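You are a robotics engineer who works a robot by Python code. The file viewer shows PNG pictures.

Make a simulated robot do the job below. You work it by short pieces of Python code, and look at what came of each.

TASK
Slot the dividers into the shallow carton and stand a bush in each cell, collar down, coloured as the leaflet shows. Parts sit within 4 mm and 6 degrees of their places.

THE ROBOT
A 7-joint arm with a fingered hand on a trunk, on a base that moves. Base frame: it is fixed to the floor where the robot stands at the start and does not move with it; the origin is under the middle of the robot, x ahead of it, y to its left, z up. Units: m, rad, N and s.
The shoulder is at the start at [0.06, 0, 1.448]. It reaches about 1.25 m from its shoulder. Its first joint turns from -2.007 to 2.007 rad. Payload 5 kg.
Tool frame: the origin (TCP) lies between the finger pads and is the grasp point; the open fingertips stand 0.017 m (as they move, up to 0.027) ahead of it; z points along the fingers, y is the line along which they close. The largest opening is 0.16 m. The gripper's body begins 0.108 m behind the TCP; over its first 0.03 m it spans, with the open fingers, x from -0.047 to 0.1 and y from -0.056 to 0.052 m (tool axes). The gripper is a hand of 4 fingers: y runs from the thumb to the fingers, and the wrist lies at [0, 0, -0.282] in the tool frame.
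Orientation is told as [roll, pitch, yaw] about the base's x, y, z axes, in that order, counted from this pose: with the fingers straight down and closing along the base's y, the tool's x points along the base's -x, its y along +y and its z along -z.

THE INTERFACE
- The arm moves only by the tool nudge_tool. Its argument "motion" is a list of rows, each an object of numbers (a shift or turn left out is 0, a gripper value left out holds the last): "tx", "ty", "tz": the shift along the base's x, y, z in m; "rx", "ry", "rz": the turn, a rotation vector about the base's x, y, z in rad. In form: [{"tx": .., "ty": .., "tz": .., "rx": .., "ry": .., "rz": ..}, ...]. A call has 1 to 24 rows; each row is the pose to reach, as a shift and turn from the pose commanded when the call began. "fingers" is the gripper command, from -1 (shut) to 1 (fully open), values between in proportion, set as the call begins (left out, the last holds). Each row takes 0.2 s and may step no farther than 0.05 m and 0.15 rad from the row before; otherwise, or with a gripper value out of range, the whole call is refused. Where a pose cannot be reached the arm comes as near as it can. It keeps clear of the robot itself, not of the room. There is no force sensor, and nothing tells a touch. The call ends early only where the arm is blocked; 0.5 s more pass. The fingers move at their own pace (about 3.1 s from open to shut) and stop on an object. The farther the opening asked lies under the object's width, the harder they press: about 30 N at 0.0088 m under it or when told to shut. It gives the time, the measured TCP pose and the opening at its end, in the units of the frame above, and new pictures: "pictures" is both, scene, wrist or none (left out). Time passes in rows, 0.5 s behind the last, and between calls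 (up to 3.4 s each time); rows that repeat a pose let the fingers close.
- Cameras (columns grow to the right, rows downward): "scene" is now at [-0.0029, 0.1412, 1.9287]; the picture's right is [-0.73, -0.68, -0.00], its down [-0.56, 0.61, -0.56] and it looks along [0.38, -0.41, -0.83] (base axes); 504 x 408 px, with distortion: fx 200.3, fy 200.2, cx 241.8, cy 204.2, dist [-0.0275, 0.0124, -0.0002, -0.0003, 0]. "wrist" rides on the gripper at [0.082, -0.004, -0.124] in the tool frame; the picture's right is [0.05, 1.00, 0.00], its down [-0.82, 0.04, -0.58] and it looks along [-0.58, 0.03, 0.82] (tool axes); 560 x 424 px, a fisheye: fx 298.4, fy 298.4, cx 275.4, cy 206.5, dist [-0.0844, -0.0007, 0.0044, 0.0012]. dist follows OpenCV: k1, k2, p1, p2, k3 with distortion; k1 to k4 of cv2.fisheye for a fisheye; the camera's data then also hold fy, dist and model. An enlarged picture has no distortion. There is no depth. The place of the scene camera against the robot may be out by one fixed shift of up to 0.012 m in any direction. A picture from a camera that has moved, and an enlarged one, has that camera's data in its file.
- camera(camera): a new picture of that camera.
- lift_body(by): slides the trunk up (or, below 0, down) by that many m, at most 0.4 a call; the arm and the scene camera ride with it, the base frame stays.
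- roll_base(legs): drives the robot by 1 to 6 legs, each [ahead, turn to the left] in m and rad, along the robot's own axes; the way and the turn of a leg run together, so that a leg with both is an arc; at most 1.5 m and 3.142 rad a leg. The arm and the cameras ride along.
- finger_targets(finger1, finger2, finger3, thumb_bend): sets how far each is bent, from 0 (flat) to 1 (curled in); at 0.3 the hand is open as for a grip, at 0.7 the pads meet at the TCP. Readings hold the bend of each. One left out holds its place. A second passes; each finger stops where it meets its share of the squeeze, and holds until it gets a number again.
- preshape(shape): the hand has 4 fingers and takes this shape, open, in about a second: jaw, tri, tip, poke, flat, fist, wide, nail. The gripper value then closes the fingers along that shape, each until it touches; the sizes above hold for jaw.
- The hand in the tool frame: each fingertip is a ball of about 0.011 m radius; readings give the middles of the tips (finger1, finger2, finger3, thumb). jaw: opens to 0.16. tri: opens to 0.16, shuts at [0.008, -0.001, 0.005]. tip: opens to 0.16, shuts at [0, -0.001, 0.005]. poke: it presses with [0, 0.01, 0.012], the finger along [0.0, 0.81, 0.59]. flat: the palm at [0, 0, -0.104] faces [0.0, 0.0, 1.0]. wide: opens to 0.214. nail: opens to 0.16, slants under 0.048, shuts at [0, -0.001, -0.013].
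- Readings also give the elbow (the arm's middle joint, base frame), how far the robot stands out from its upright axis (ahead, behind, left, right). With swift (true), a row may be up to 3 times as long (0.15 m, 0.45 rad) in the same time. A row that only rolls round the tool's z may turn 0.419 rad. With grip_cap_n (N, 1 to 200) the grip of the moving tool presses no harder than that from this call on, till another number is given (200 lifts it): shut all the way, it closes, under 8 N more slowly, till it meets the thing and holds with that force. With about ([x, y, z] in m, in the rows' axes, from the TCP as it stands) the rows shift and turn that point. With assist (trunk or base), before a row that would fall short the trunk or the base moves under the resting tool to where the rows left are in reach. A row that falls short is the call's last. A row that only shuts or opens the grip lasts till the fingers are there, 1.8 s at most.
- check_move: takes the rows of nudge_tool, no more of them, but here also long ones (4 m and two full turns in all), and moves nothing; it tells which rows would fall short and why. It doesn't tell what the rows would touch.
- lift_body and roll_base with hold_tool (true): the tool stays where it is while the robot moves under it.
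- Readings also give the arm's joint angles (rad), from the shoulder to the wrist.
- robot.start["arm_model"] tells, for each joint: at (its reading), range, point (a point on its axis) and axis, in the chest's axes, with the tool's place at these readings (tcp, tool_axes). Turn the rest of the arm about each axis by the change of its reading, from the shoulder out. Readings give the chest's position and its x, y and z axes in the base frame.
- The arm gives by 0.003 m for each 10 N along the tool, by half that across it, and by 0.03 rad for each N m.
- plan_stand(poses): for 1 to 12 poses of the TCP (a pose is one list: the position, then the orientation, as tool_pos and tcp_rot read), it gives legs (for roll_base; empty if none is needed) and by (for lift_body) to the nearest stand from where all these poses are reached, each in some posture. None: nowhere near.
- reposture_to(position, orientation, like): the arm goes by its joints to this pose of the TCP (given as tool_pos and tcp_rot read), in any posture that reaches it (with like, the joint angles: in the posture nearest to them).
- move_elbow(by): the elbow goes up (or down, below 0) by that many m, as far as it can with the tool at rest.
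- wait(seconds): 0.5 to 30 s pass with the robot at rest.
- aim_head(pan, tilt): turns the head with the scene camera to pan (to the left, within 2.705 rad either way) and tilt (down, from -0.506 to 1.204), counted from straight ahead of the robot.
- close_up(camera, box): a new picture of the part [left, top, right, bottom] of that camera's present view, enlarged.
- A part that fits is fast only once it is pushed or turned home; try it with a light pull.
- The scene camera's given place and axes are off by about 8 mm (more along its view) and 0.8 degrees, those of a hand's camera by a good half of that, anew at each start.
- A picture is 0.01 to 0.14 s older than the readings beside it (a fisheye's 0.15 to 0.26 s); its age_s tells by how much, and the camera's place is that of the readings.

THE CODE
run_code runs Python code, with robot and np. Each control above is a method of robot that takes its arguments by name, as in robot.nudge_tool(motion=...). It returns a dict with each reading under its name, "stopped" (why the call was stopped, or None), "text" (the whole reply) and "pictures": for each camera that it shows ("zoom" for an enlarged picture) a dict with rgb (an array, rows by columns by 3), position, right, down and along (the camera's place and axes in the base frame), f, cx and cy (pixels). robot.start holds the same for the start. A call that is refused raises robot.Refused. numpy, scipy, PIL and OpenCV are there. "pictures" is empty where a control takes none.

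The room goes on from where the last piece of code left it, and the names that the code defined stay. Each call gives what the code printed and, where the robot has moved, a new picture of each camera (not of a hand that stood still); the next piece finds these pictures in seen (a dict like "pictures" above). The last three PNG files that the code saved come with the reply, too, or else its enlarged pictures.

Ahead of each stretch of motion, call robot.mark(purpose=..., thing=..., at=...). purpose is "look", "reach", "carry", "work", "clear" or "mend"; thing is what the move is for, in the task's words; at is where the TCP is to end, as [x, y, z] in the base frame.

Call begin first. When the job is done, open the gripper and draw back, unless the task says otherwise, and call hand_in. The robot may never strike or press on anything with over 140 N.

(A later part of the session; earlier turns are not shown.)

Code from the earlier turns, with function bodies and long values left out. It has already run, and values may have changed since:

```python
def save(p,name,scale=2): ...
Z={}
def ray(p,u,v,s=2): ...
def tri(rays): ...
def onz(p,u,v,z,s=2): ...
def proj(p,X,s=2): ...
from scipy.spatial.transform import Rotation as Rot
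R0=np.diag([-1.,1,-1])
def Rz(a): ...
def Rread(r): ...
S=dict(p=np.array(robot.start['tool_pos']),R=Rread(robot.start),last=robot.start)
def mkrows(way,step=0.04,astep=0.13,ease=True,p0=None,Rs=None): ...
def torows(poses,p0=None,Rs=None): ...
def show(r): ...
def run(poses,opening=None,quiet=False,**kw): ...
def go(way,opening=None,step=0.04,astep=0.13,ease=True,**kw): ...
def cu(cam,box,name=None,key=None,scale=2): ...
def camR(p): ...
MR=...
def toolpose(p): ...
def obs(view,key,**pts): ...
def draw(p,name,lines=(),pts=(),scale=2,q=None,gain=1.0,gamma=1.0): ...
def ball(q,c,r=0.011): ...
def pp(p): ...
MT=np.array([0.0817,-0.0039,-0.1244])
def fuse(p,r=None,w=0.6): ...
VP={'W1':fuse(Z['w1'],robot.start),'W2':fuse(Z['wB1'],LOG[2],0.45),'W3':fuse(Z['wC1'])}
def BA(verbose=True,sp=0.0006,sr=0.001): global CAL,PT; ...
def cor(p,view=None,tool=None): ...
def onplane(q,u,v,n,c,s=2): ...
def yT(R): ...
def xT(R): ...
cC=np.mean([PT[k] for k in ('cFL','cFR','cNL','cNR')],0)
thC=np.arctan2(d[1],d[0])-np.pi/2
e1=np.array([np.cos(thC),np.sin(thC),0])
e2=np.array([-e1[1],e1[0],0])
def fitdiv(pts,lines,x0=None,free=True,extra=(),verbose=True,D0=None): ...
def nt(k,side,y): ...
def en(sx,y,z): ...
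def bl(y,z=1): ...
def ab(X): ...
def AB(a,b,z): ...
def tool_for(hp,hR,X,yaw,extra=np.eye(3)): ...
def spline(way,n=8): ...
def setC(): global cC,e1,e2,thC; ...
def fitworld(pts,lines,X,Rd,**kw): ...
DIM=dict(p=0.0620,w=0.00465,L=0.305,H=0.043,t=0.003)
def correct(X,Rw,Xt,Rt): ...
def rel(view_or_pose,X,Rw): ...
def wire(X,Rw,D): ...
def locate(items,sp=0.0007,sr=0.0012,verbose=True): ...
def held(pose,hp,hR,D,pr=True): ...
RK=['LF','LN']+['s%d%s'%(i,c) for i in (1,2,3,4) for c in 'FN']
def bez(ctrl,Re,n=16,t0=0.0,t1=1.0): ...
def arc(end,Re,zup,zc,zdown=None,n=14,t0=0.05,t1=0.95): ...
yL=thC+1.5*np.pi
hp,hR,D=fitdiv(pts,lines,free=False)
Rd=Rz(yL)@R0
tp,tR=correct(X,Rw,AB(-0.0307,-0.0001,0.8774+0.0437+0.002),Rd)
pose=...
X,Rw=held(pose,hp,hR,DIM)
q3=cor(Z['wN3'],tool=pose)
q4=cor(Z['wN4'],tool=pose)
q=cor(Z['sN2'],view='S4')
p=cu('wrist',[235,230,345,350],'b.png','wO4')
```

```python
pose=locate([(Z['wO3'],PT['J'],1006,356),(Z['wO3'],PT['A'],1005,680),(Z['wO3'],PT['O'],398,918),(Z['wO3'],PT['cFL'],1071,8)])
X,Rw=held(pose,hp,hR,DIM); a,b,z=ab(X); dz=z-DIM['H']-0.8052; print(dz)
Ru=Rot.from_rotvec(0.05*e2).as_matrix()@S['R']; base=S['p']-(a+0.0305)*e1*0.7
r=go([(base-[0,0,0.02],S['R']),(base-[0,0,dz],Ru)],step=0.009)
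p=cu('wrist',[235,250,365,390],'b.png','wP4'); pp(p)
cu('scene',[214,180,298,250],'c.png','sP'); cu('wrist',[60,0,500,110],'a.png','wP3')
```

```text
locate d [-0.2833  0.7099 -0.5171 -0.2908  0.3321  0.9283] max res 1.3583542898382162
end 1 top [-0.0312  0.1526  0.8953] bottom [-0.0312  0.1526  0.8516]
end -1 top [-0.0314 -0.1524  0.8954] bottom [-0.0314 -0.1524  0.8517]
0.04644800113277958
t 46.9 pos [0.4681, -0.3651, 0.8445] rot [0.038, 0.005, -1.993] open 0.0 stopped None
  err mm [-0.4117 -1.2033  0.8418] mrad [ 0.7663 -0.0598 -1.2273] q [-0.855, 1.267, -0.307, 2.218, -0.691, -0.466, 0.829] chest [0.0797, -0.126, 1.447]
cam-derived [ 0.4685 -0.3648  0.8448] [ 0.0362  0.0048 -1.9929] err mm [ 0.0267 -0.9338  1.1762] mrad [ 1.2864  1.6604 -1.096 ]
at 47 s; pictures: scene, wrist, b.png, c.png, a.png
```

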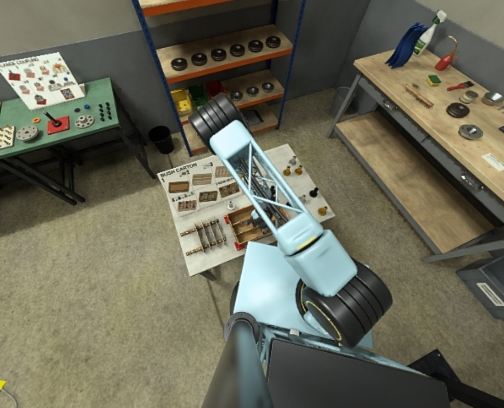

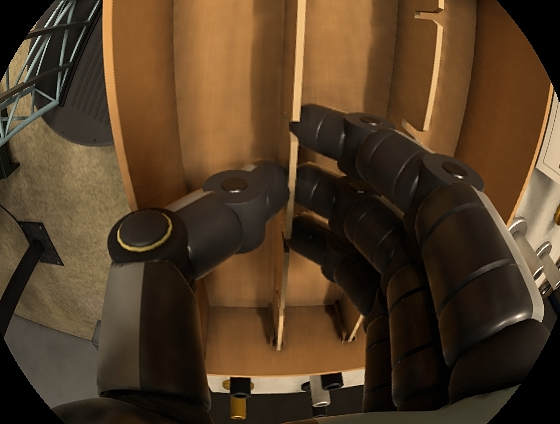

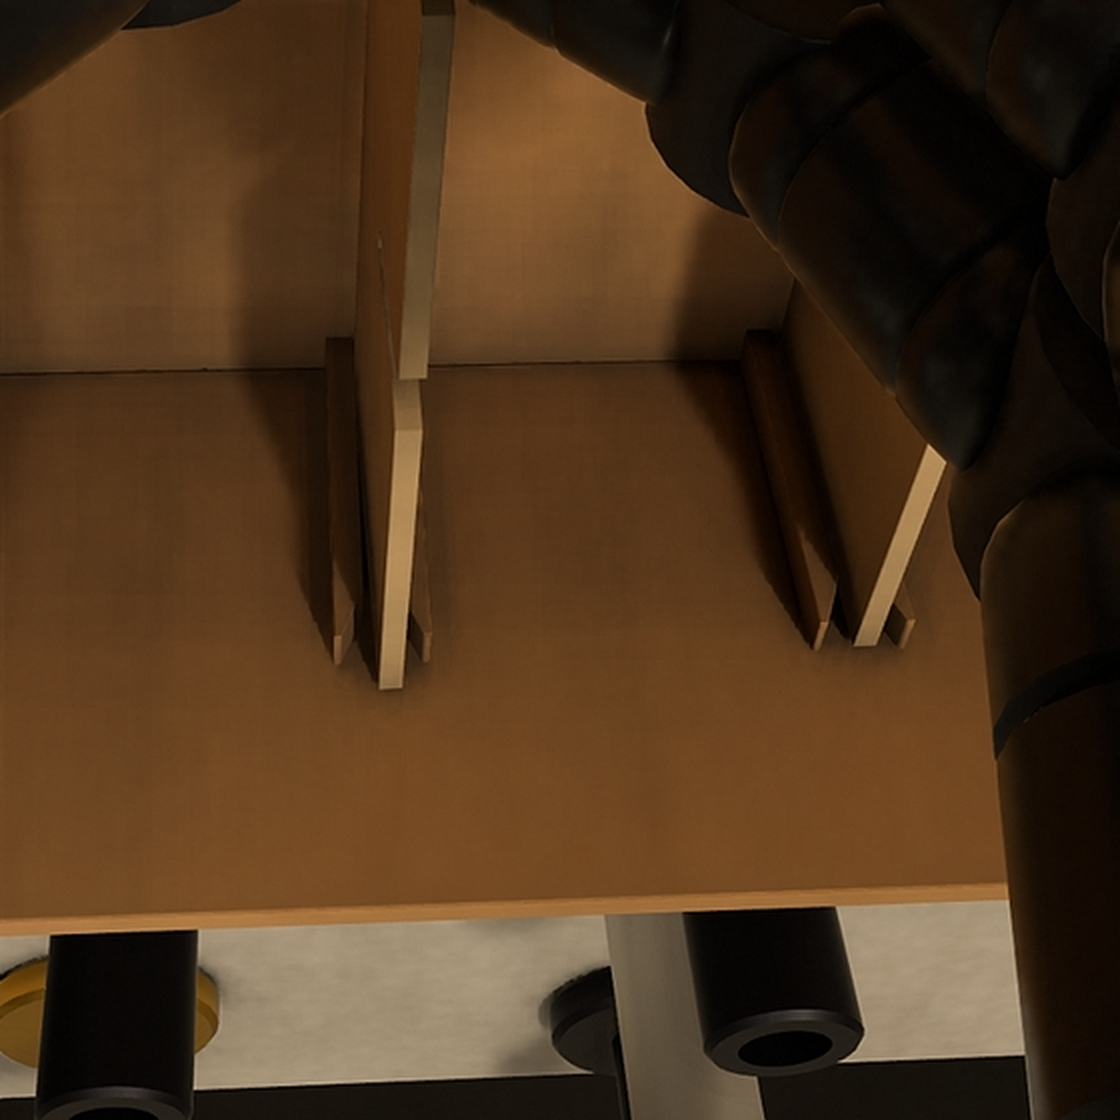

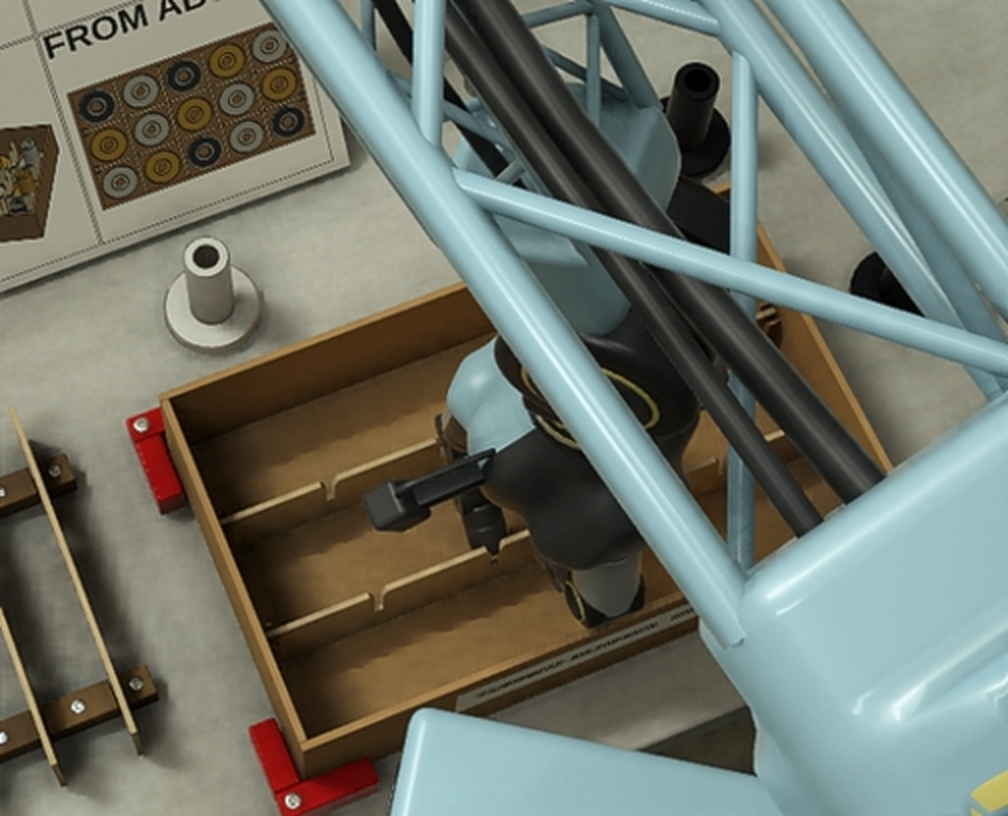

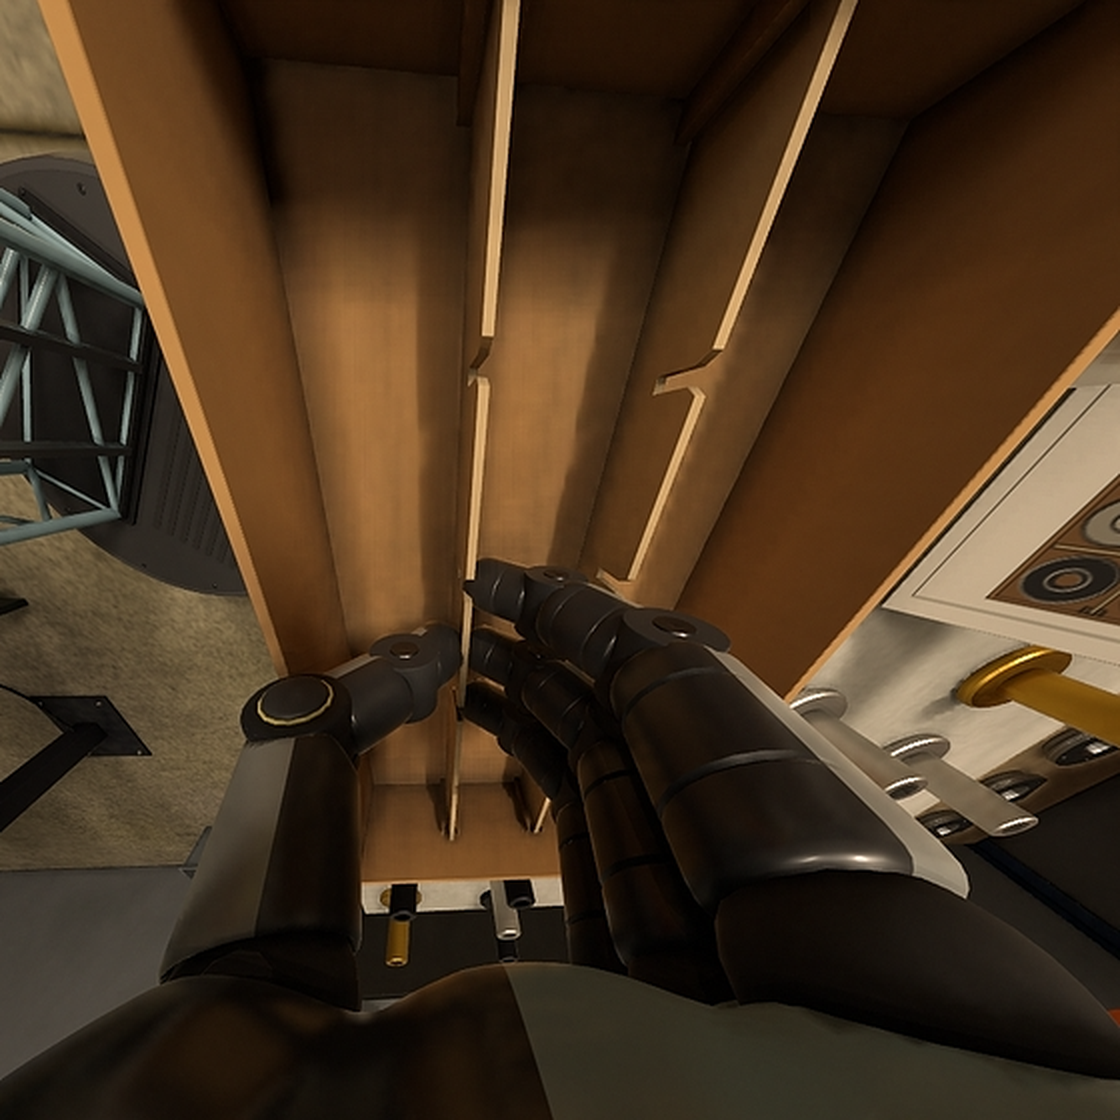

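```python
robot.mark(purpose='clear',thing='long divider',at=(S['p']+[0,0,0.085]).tolist())
r=run([(S['p'],S['R'])],opening=0.013)
cu('wrist',[235,250,365,390],'b.png','wQ4')
r=go([(S['p']+[0,0,0.085],S['R'])],step=0.03)
cu('wrist',[60,0,500,110],'a.png','wQ3');cu('wrist',[205,230,375,380],None,'wQ5');cu('wrist',[170,0,400,170],None,'wQ2')
robot.mark(purpose='reach',thing='short divider',at=[float(x) for x in ((PT['s1F']+PT['s1N'])/2)[:2]]+[0.843])
r=robot.preshape(shape='tip'); S['last']=r; print(r['text'])
```

```text
t 48.3 pos [0.4682, -0.3656, 0.8442] rot [0.035, 0.006, -1.997] open 0.0135 stopped None
  err mm [-0.3117 -1.7033  0.5418] mrad [ 2.9109  2.2624 -5.2117] q [-0.853, 1.265, -0.305, 2.217, -0.695, -0.463, 0.831] chest [0.0798, -0.126, 1.4469]
t 49.5 pos [0.4655, -0.3629, 0.9308] rot [0.038, 0.005, -1.995] open 0.012 stopped None
  err mm [-3.0117  0.9967  2.1418] mrad [ 0.7663 -0.0606 -3.2273] q [-0.831, 1.063, -0.307, 2.342, -0.778, -0.387, 0.848] chest [0.0798, -0.1258, 1.447]
time: 50.4
tool_pos: [0.4677, -0.3639, 0.9298]
tcp_rot: [0.038, 0.005, -1.995]
opening: 0.16
shape: tip
bend: [0.12, 0.31, 0.1, 0.31]
fingertips: [[0.0303, 0.113, -0.0052], [0.0, 0.0891, 0.0065], [-0.0302, 0.1135, -0.0054], [0.0007, -0.0888, 0.0057]]
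joint angles: [-0.829, 1.063, -0.305, 2.34, -0.778, -0.386, 0.848]
elbow: [0.5604, -0.267, 1.6539]
trunk travel left (down, up): [-0.802, 0.188]
robot x, y, heading: [0.0812, -0.124, -1.001]
stands out: [0.538, 0.31, 0.421, 0.35]
chest position: [0.0797, -0.126, 1.4471]
chest axes: [[0.538, -0.843, -0.0001], [0.843, 0.538, -0.0002], [0.0002, 0.0001, 1.0]]
head pan, tilt: [0.222, 1.131]
at 50 s; pictures: scene, wrist, b.png, a.png
```

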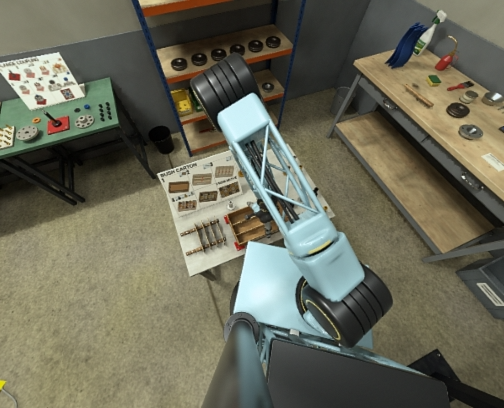

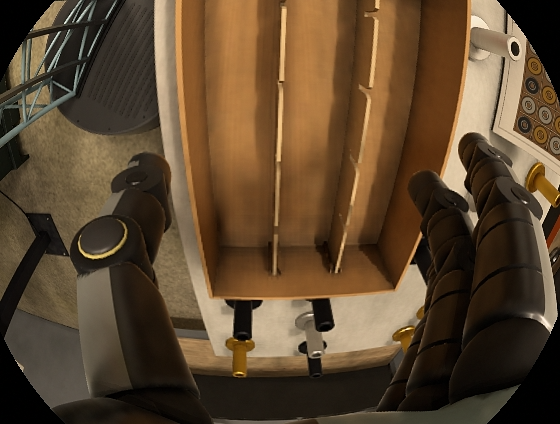

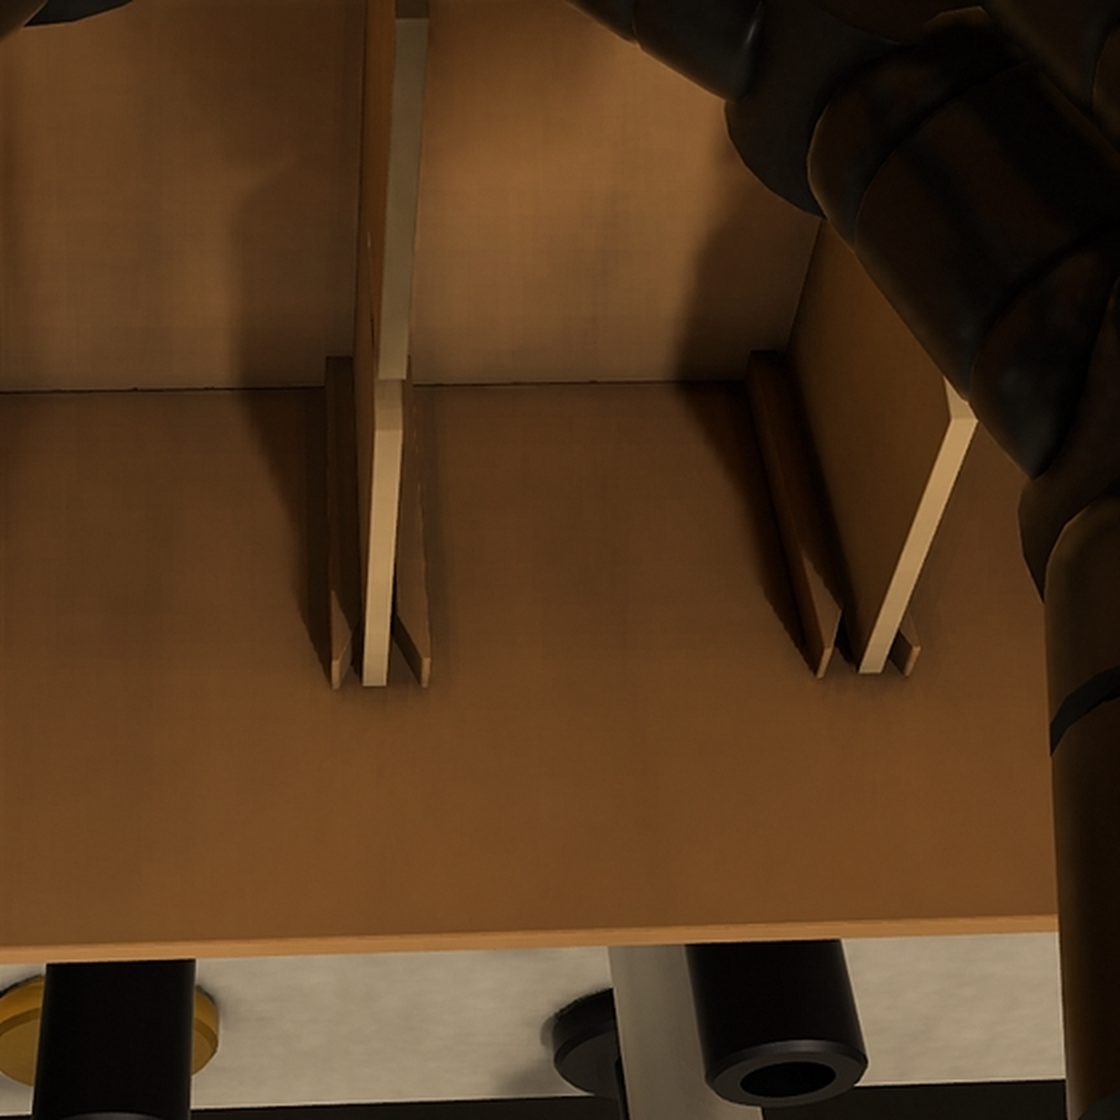

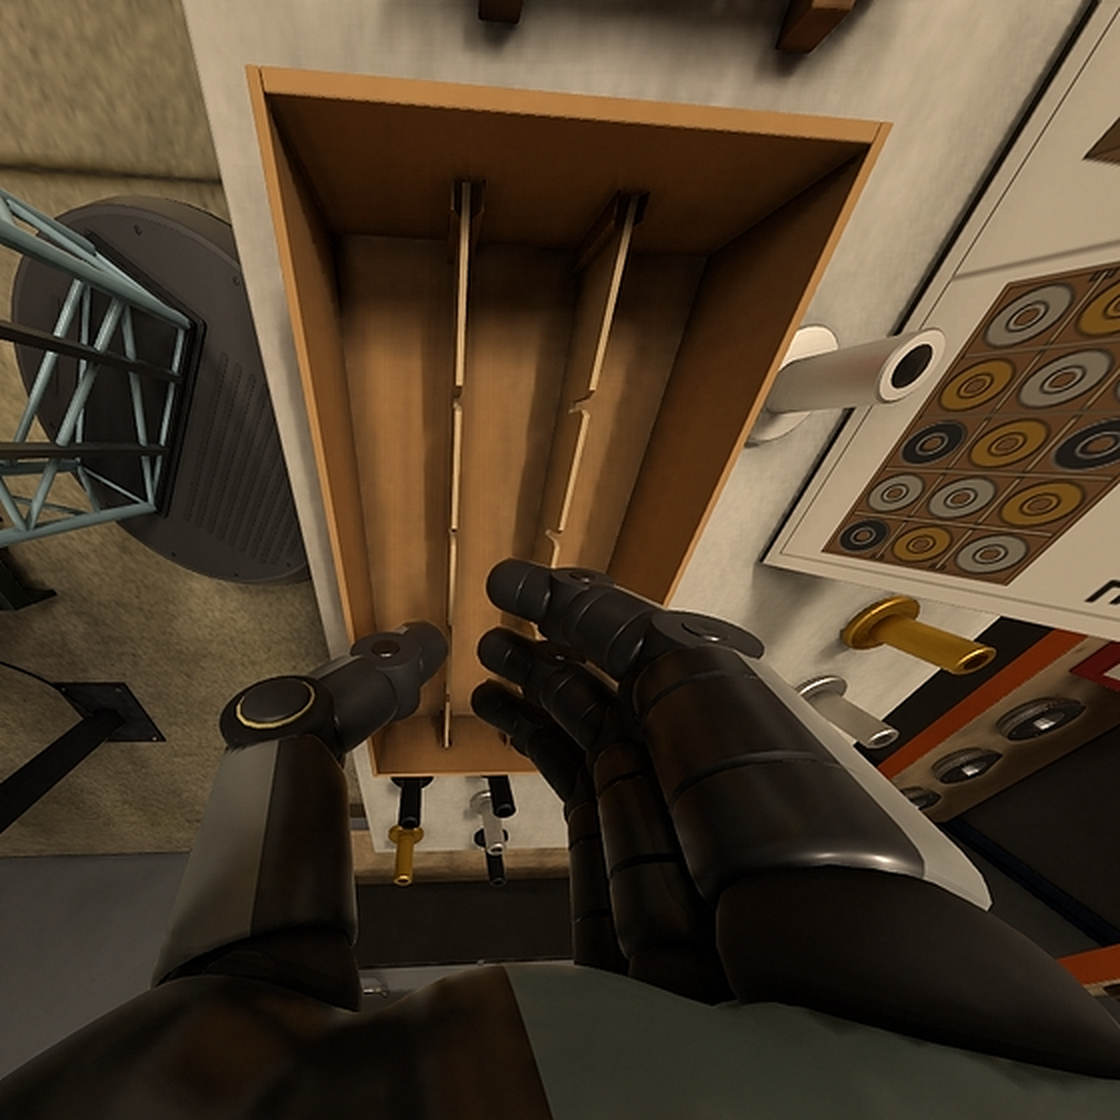

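```python
cu('wrist',[205,225,405,385],None,'wR5');cu('wrist',[180,0,420,200],None,'wR2');cu('wrist',[60,0,500,110],None,'wR3')
def leanR(yaw,lean,pitch=0.0):
    """hand at this yaw, its body leaning toward the thumb by lean"""
    return Rz(yaw)@R0@Rot.from_rotvec([-lean,0,0]).as_matrix()@Rot.from_rotvec([0,pitch,0]).as_matrix()@R0.T
print(leanR(0,0.1)@R0@np.array([0,0,-1.]))
c1=(PT['s1F']+PT['s1N'])/2
t1=c1.copy(); t1[2]=0.88; R1=leanR(thC,np.radians(4))
print(robot.check_move(motion=torows([(t1,R1),(t1-[0,0,0.04],R1)]))['text'])
r=go(arc(t1,R1,0.93,0.95),opening=0.014,step=0.035,astep=0.11)
print(r['fingertips'],r['bend'])
cu('wrist',[170,0,400,200],'a.png','wS1'); p=cu('wrist',[190,170,400,380],'b.png','wS2'); pp(p)
cu('scene',[172,195,256,263],'c.png','sS')
```

```text
[ 0.     -0.0998  0.995 ]
every row is in reach
fingertips at the last pose, as now bent (base frame): [[0.686, 0.043, 0.853], [0.704, 0.01, 0.84], [0.741, 0.019, 0.853], [0.635, -0.154, 0.828]]
t 54.2 pos [0.6692, -0.0734, 0.8793] rot [0.067, 0.001, -0.402] open 0.015 stopped None
  err mm [-0.3313 -0.3347 -0.7   ] mrad [-2.1988  2.0197 -1.1794] q [-0.895, 1.176, 0.297, 1.911, -1.377, 0.216, 0.208] chest [0.0798, -0.1262, 1.4474]
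[[0.0298, 0.1167, -0.0085], [0.0001, 0.0166, 0.0062], [-0.0303, 0.124, -0.0157], [0.0006, -0.0202, 0.0035]] [0.06, 0.67, 0.02, 0.66]
cam-derived [ 0.6692 -0.0748  0.8784] [ 0.0644  0.0005 -0.401 ] err mm [-0.3272 -1.749  -1.6329] mrad [-4.822   2.5926 -0.1489]
at 54 s; pictures: scene, wrist, a.png, b.png, c.png
```

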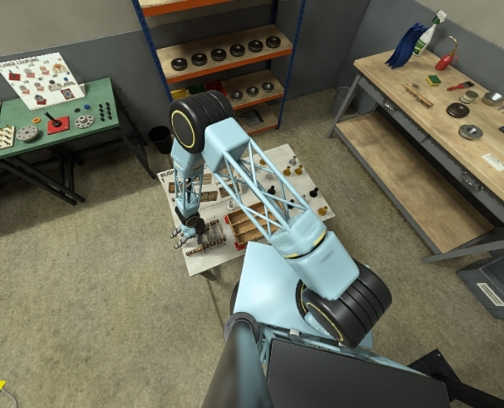

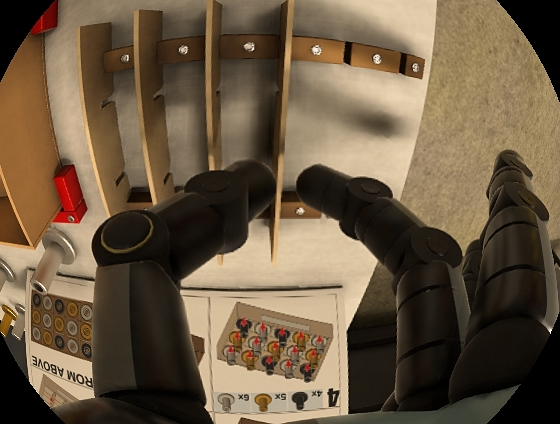

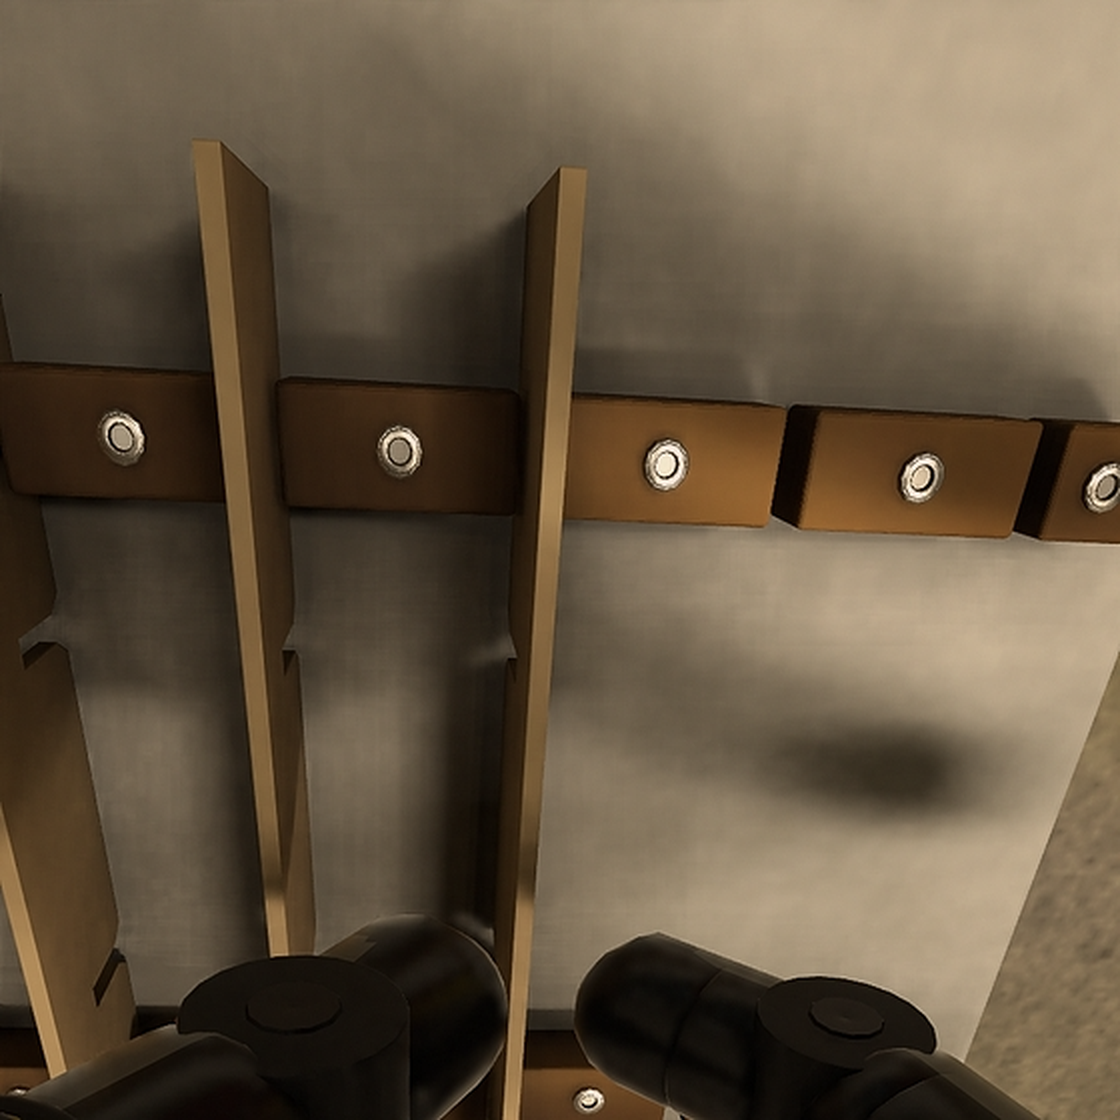

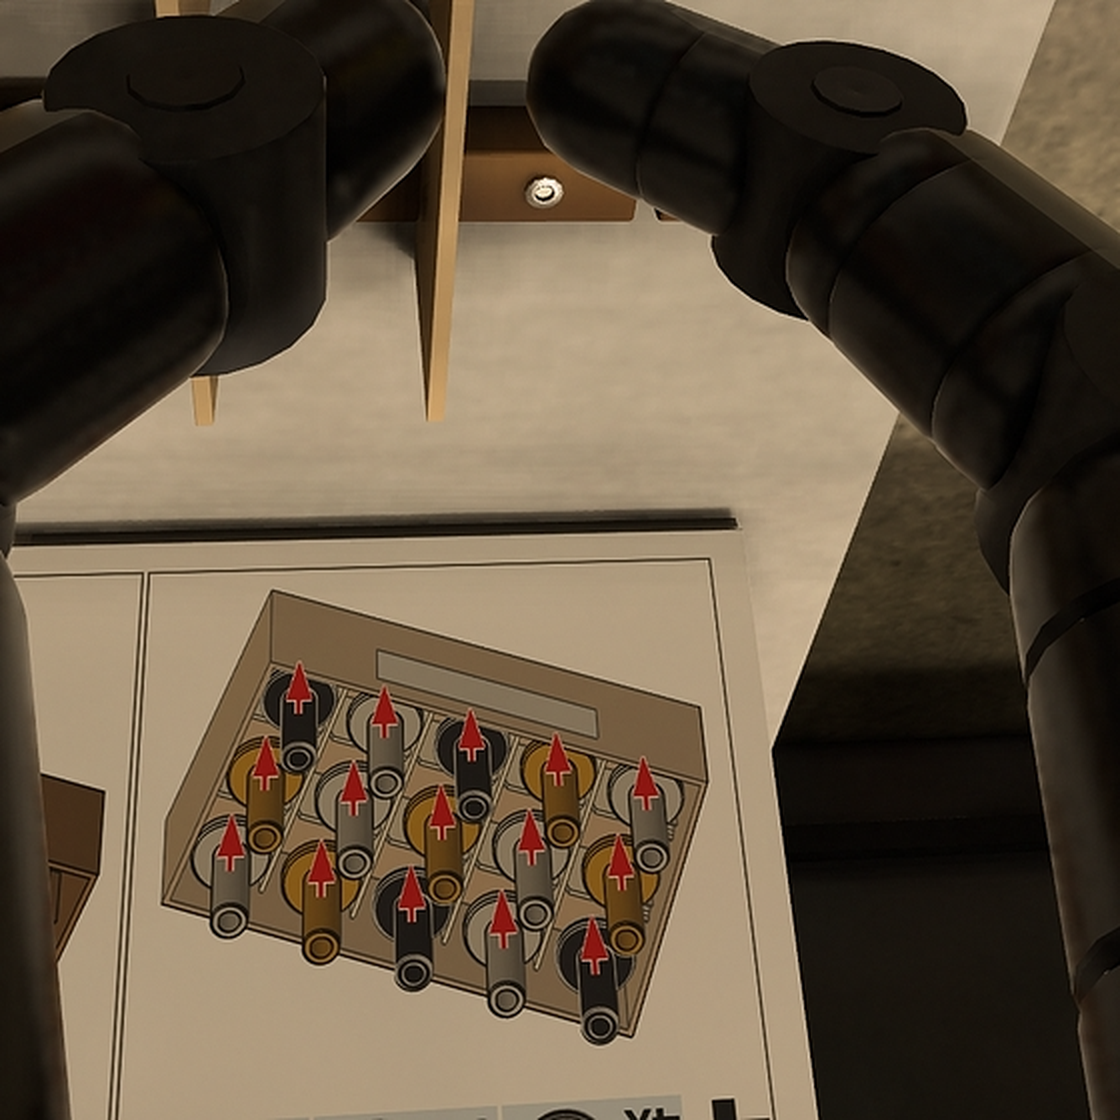

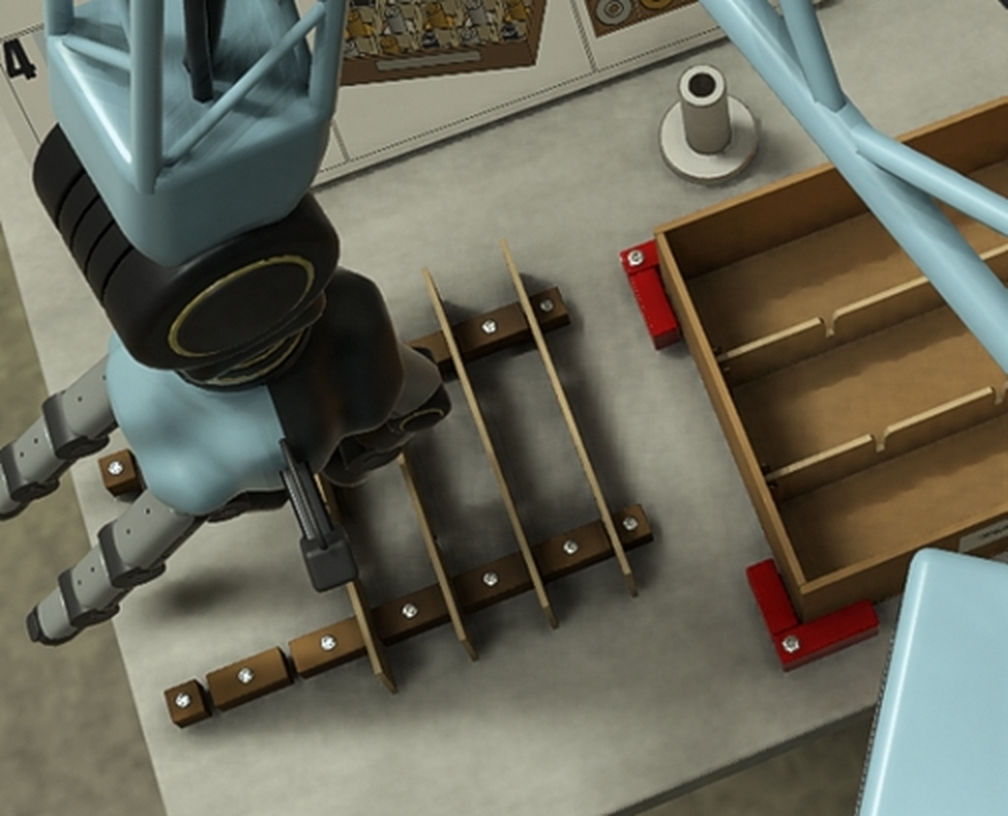

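```python
VP['W6']=fuse(Z['wS1']); obs('W6','wS1',s1N=(574,168),s2N=(206,140)); obs('W6','wS2',s1F=(435,421),s2F=(203,425))
BA(1); setC()
for k in RK[2:]: print(k,ab(PT[k]))
def toolof(q):
    Rt=camR(q)@(MR@Rot.from_rotvec(CAL['W'][3:]).as_matrix()).T
    return q['position']-Rt@(MT+MR@CAL['W'][:3]),Rt@R0.T
pose=toolof(cor('wS1')); print(ab(pose[0]))
qT=cor(Z['wS2'],tool='T'); print('pads',onplane(qT,445,85,[0,0,1],0.0035),onplane(qT,527,85,[0,0,1],0.006))
def pinch_target(F,N,yaw,lean,depth=0.007):
    c=(F+N)/2; d=F-N; dy=np.arctan2(d[1],d[0])-thC; R=leanR(yaw+dy,lean)
    c=c-[0,0,depth]; return c-R@R0@np.array([0,-0.0003,0.005]),R
gp,gR=pinch_target(PT['s1F'],PT['s1N'],thC,np.radians(4))
tp,tR=correct(pose[0],pose[1],gp,gR)
r=go([(tp,tR)],step=0.02)
r=run([(S['p'],S['R'])],opening=0.0); print(r['fingertips'],r['bend'])
p=cu('wrist',[190,60,400,330],'a.png','wT1'); print(ab(fuse(p)[0]),ab(gp))
```

```text
wrist [ -6.3453   1.6063  10.0722 -10.297   -1.7798   2.718 ] +- [0.3793 0.4814 0.7867 0.7264 0.9769 0.9927] radii [ 8.8894 11.1837]
scene [  9.9608 -11.8215 -11.6      2.0695  -5.5438   9.9419]
S1 [ 0.3649 -1.8155  0.0531 -0.8743  0.4198  0.9692]
S2 [ 0.3605  0.4552 -1.1524  0.5478 -0.31    0.5537]
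S4 [ 0.3813  0.0477 -0.1896  0.3684 -0.2226 -1.3201]
W1 [-0.4651 -0.4664 -0.0984 -0.2199 -1.041   0.4414]
W2 [ 0.0116  0.4489  0.3194  0.4302  1.2839 -1.3694]
W3 [-0.3992  0.1779 -0.0313 -0.7781 -0.1509  0.2008]
W4 [ 0.1406  0.4214  0.3484 -0.0245 -0.2528  0.6071]
W5 [ 0.2348 -0.4635  0.1635  0.4484  0.111   0.0643]
W6 [ 0.4881  0.1987 -0.3688 -0.1777  0.119   0.2182]
rms 0.7778734322169057 [(('W1', 'w2', 'F'), 2.6)]
sil mm [ 0.3 -0.   0.1  0.8  0.3  0.2  0.3  0.4 -0.3 -0.3  1.   0.9  1.2 -0.2 -0.1  0.1 -0.2  0.3 -1.  -1.1 -0.1 -0.6 -0.9  0.8 -0.9 -1.2 -0.9]
[ 0.4974 -0.3761  0.8773] -22.931737669036746 [array([0.095 , 0.1573, 0.8772]), array([ 0.095 , -0.1568,  0.8773]), array([-0.095 ,  0.1568,  0.8772]), array([-0.095 , -0.1572,  0.8773])]
s1F [0.1298 0.3451 0.845 ]
s1N [-0.0496  0.3454  0.8451]
s2F [0.1296 0.305  0.8451]
s2N [-0.0497  0.3055  0.845 ]
s3F [0.1298 0.2649 0.845 ]
s3N [-0.0497  0.2651  0.845 ]
s4F [0.1293 0.2247 0.845 ]
s4N [-0.0503  0.2251  0.845 ]
[0.0405 0.3456 0.8794]
pads [-0.0009 -0.0055  0.0035] [-0.002  0.004  0.006]
t 55.2 pos [0.6686, -0.0734, 0.8416] rot [0.076, 0.0, -0.405] open 0.0149 stopped None
  err mm [-0.3957 -0.0764 -2.0604] mrad [ 2.6003 -0.4063 -3.7528] q [-0.967, 1.234, 0.209, 1.868, -1.454, 0.131, 0.316] chest [0.0799, -0.1256, 1.4474]
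t 56.9 pos [0.6688, -0.0735, 0.8419] rot [0.076, -0.001, -0.403] open 0.0 stopped None
  err mm [-0.1957 -0.1764 -1.7604] mrad [ 2.2093 -1.3239 -1.7515] q [-0.97, 1.232, 0.206, 1.868, -1.457, 0.129, 0.319] chest [0.0799, -0.1259, 1.4473]
[[0.0303, 0.1097, -0.0037], [-0.0008, 0.0089, 0.0059], [-0.0299, 0.1103, -0.0029], [0.0001, -0.0122, 0.003]] [0.14, 0.71, 0.14, 0.7]
[0.0396 0.3453 0.8421] [0.0401 0.3452 0.843 ]
at 57 s; pictures: scene, wrist, a.png
```

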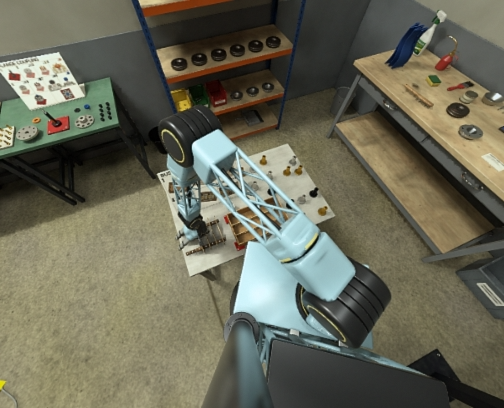

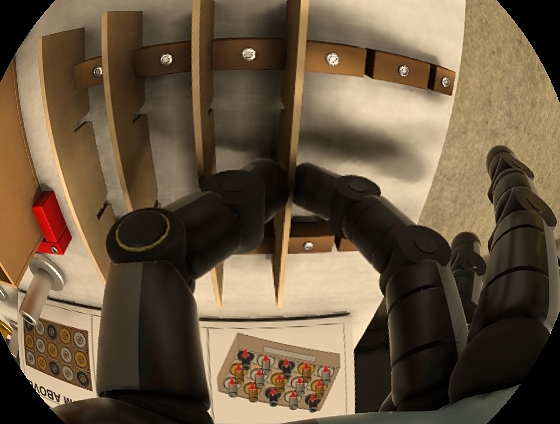

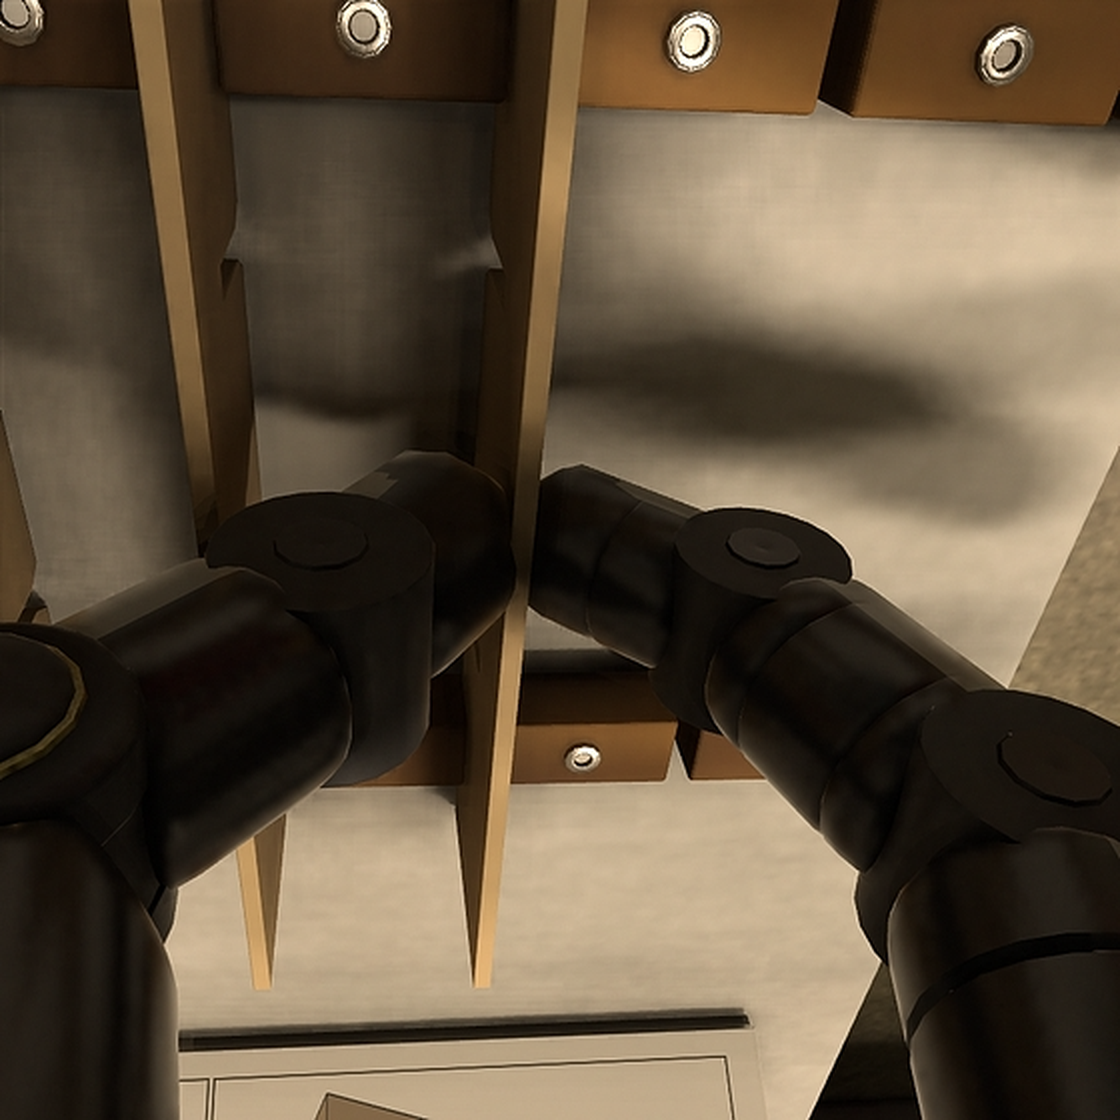

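```python
DS=dict(p=0.062,w=0.00465,L=0.1795,H=0.0437,t=0.003)
robot.mark(purpose='carry',thing='short divider',at=[float(x) for x in AB(0,-0.093,0.846)])
hp=np.array([0,0.0007,-0.003]); hR=Rot.from_rotvec([np.radians(5),0,0]).as_matrix()
tp,tR=tool_for(hp,hR,AB(0,-0.093,0.8773+0.010+0.0437),thC)
r=go(arc(tp,tR,0.905,0.955),step=0.035); print(r['fingertips'],r['bend'])
cu('wrist',[170,0,400,170],'a.png','wU2'); p=cu('wrist',[215,200,365,350],'b.png','wU4'); pp(p)
cu('scene',[214,180,298,250],'c.png','sU')
```

```text
t 60.6 pos [0.4618, -0.4629, 0.9291] rot [0.081, 0.001, -0.401] open 0.0 stopped None
  err mm [ 0.8092 -0.7911  1.1496] mrad [-5.3803  3.3647 -0.7625] q [-0.122, 1.03, 0.154, 2.19, -2.22, 0.07, 0.251] chest [0.0798, -0.1256, 1.4477]
[[0.0298, 0.0937, 0.0036], [-0.0008, 0.0089, 0.0059], [-0.0297, 0.0947, 0.0048], [0.0001, -0.0122, 0.003]] [0.28, 0.71, 0.28, 0.7]
cam-derived [ 0.4627 -0.4622  0.9298] [ 0.0825  0.0008 -0.4004] err mm [ 1.6631 -0.0748  1.8258] mrad [-4.0257  2.619  -0.2008]
at 61 s; pictures: scene, wrist, a.png, b.png, c.png
```

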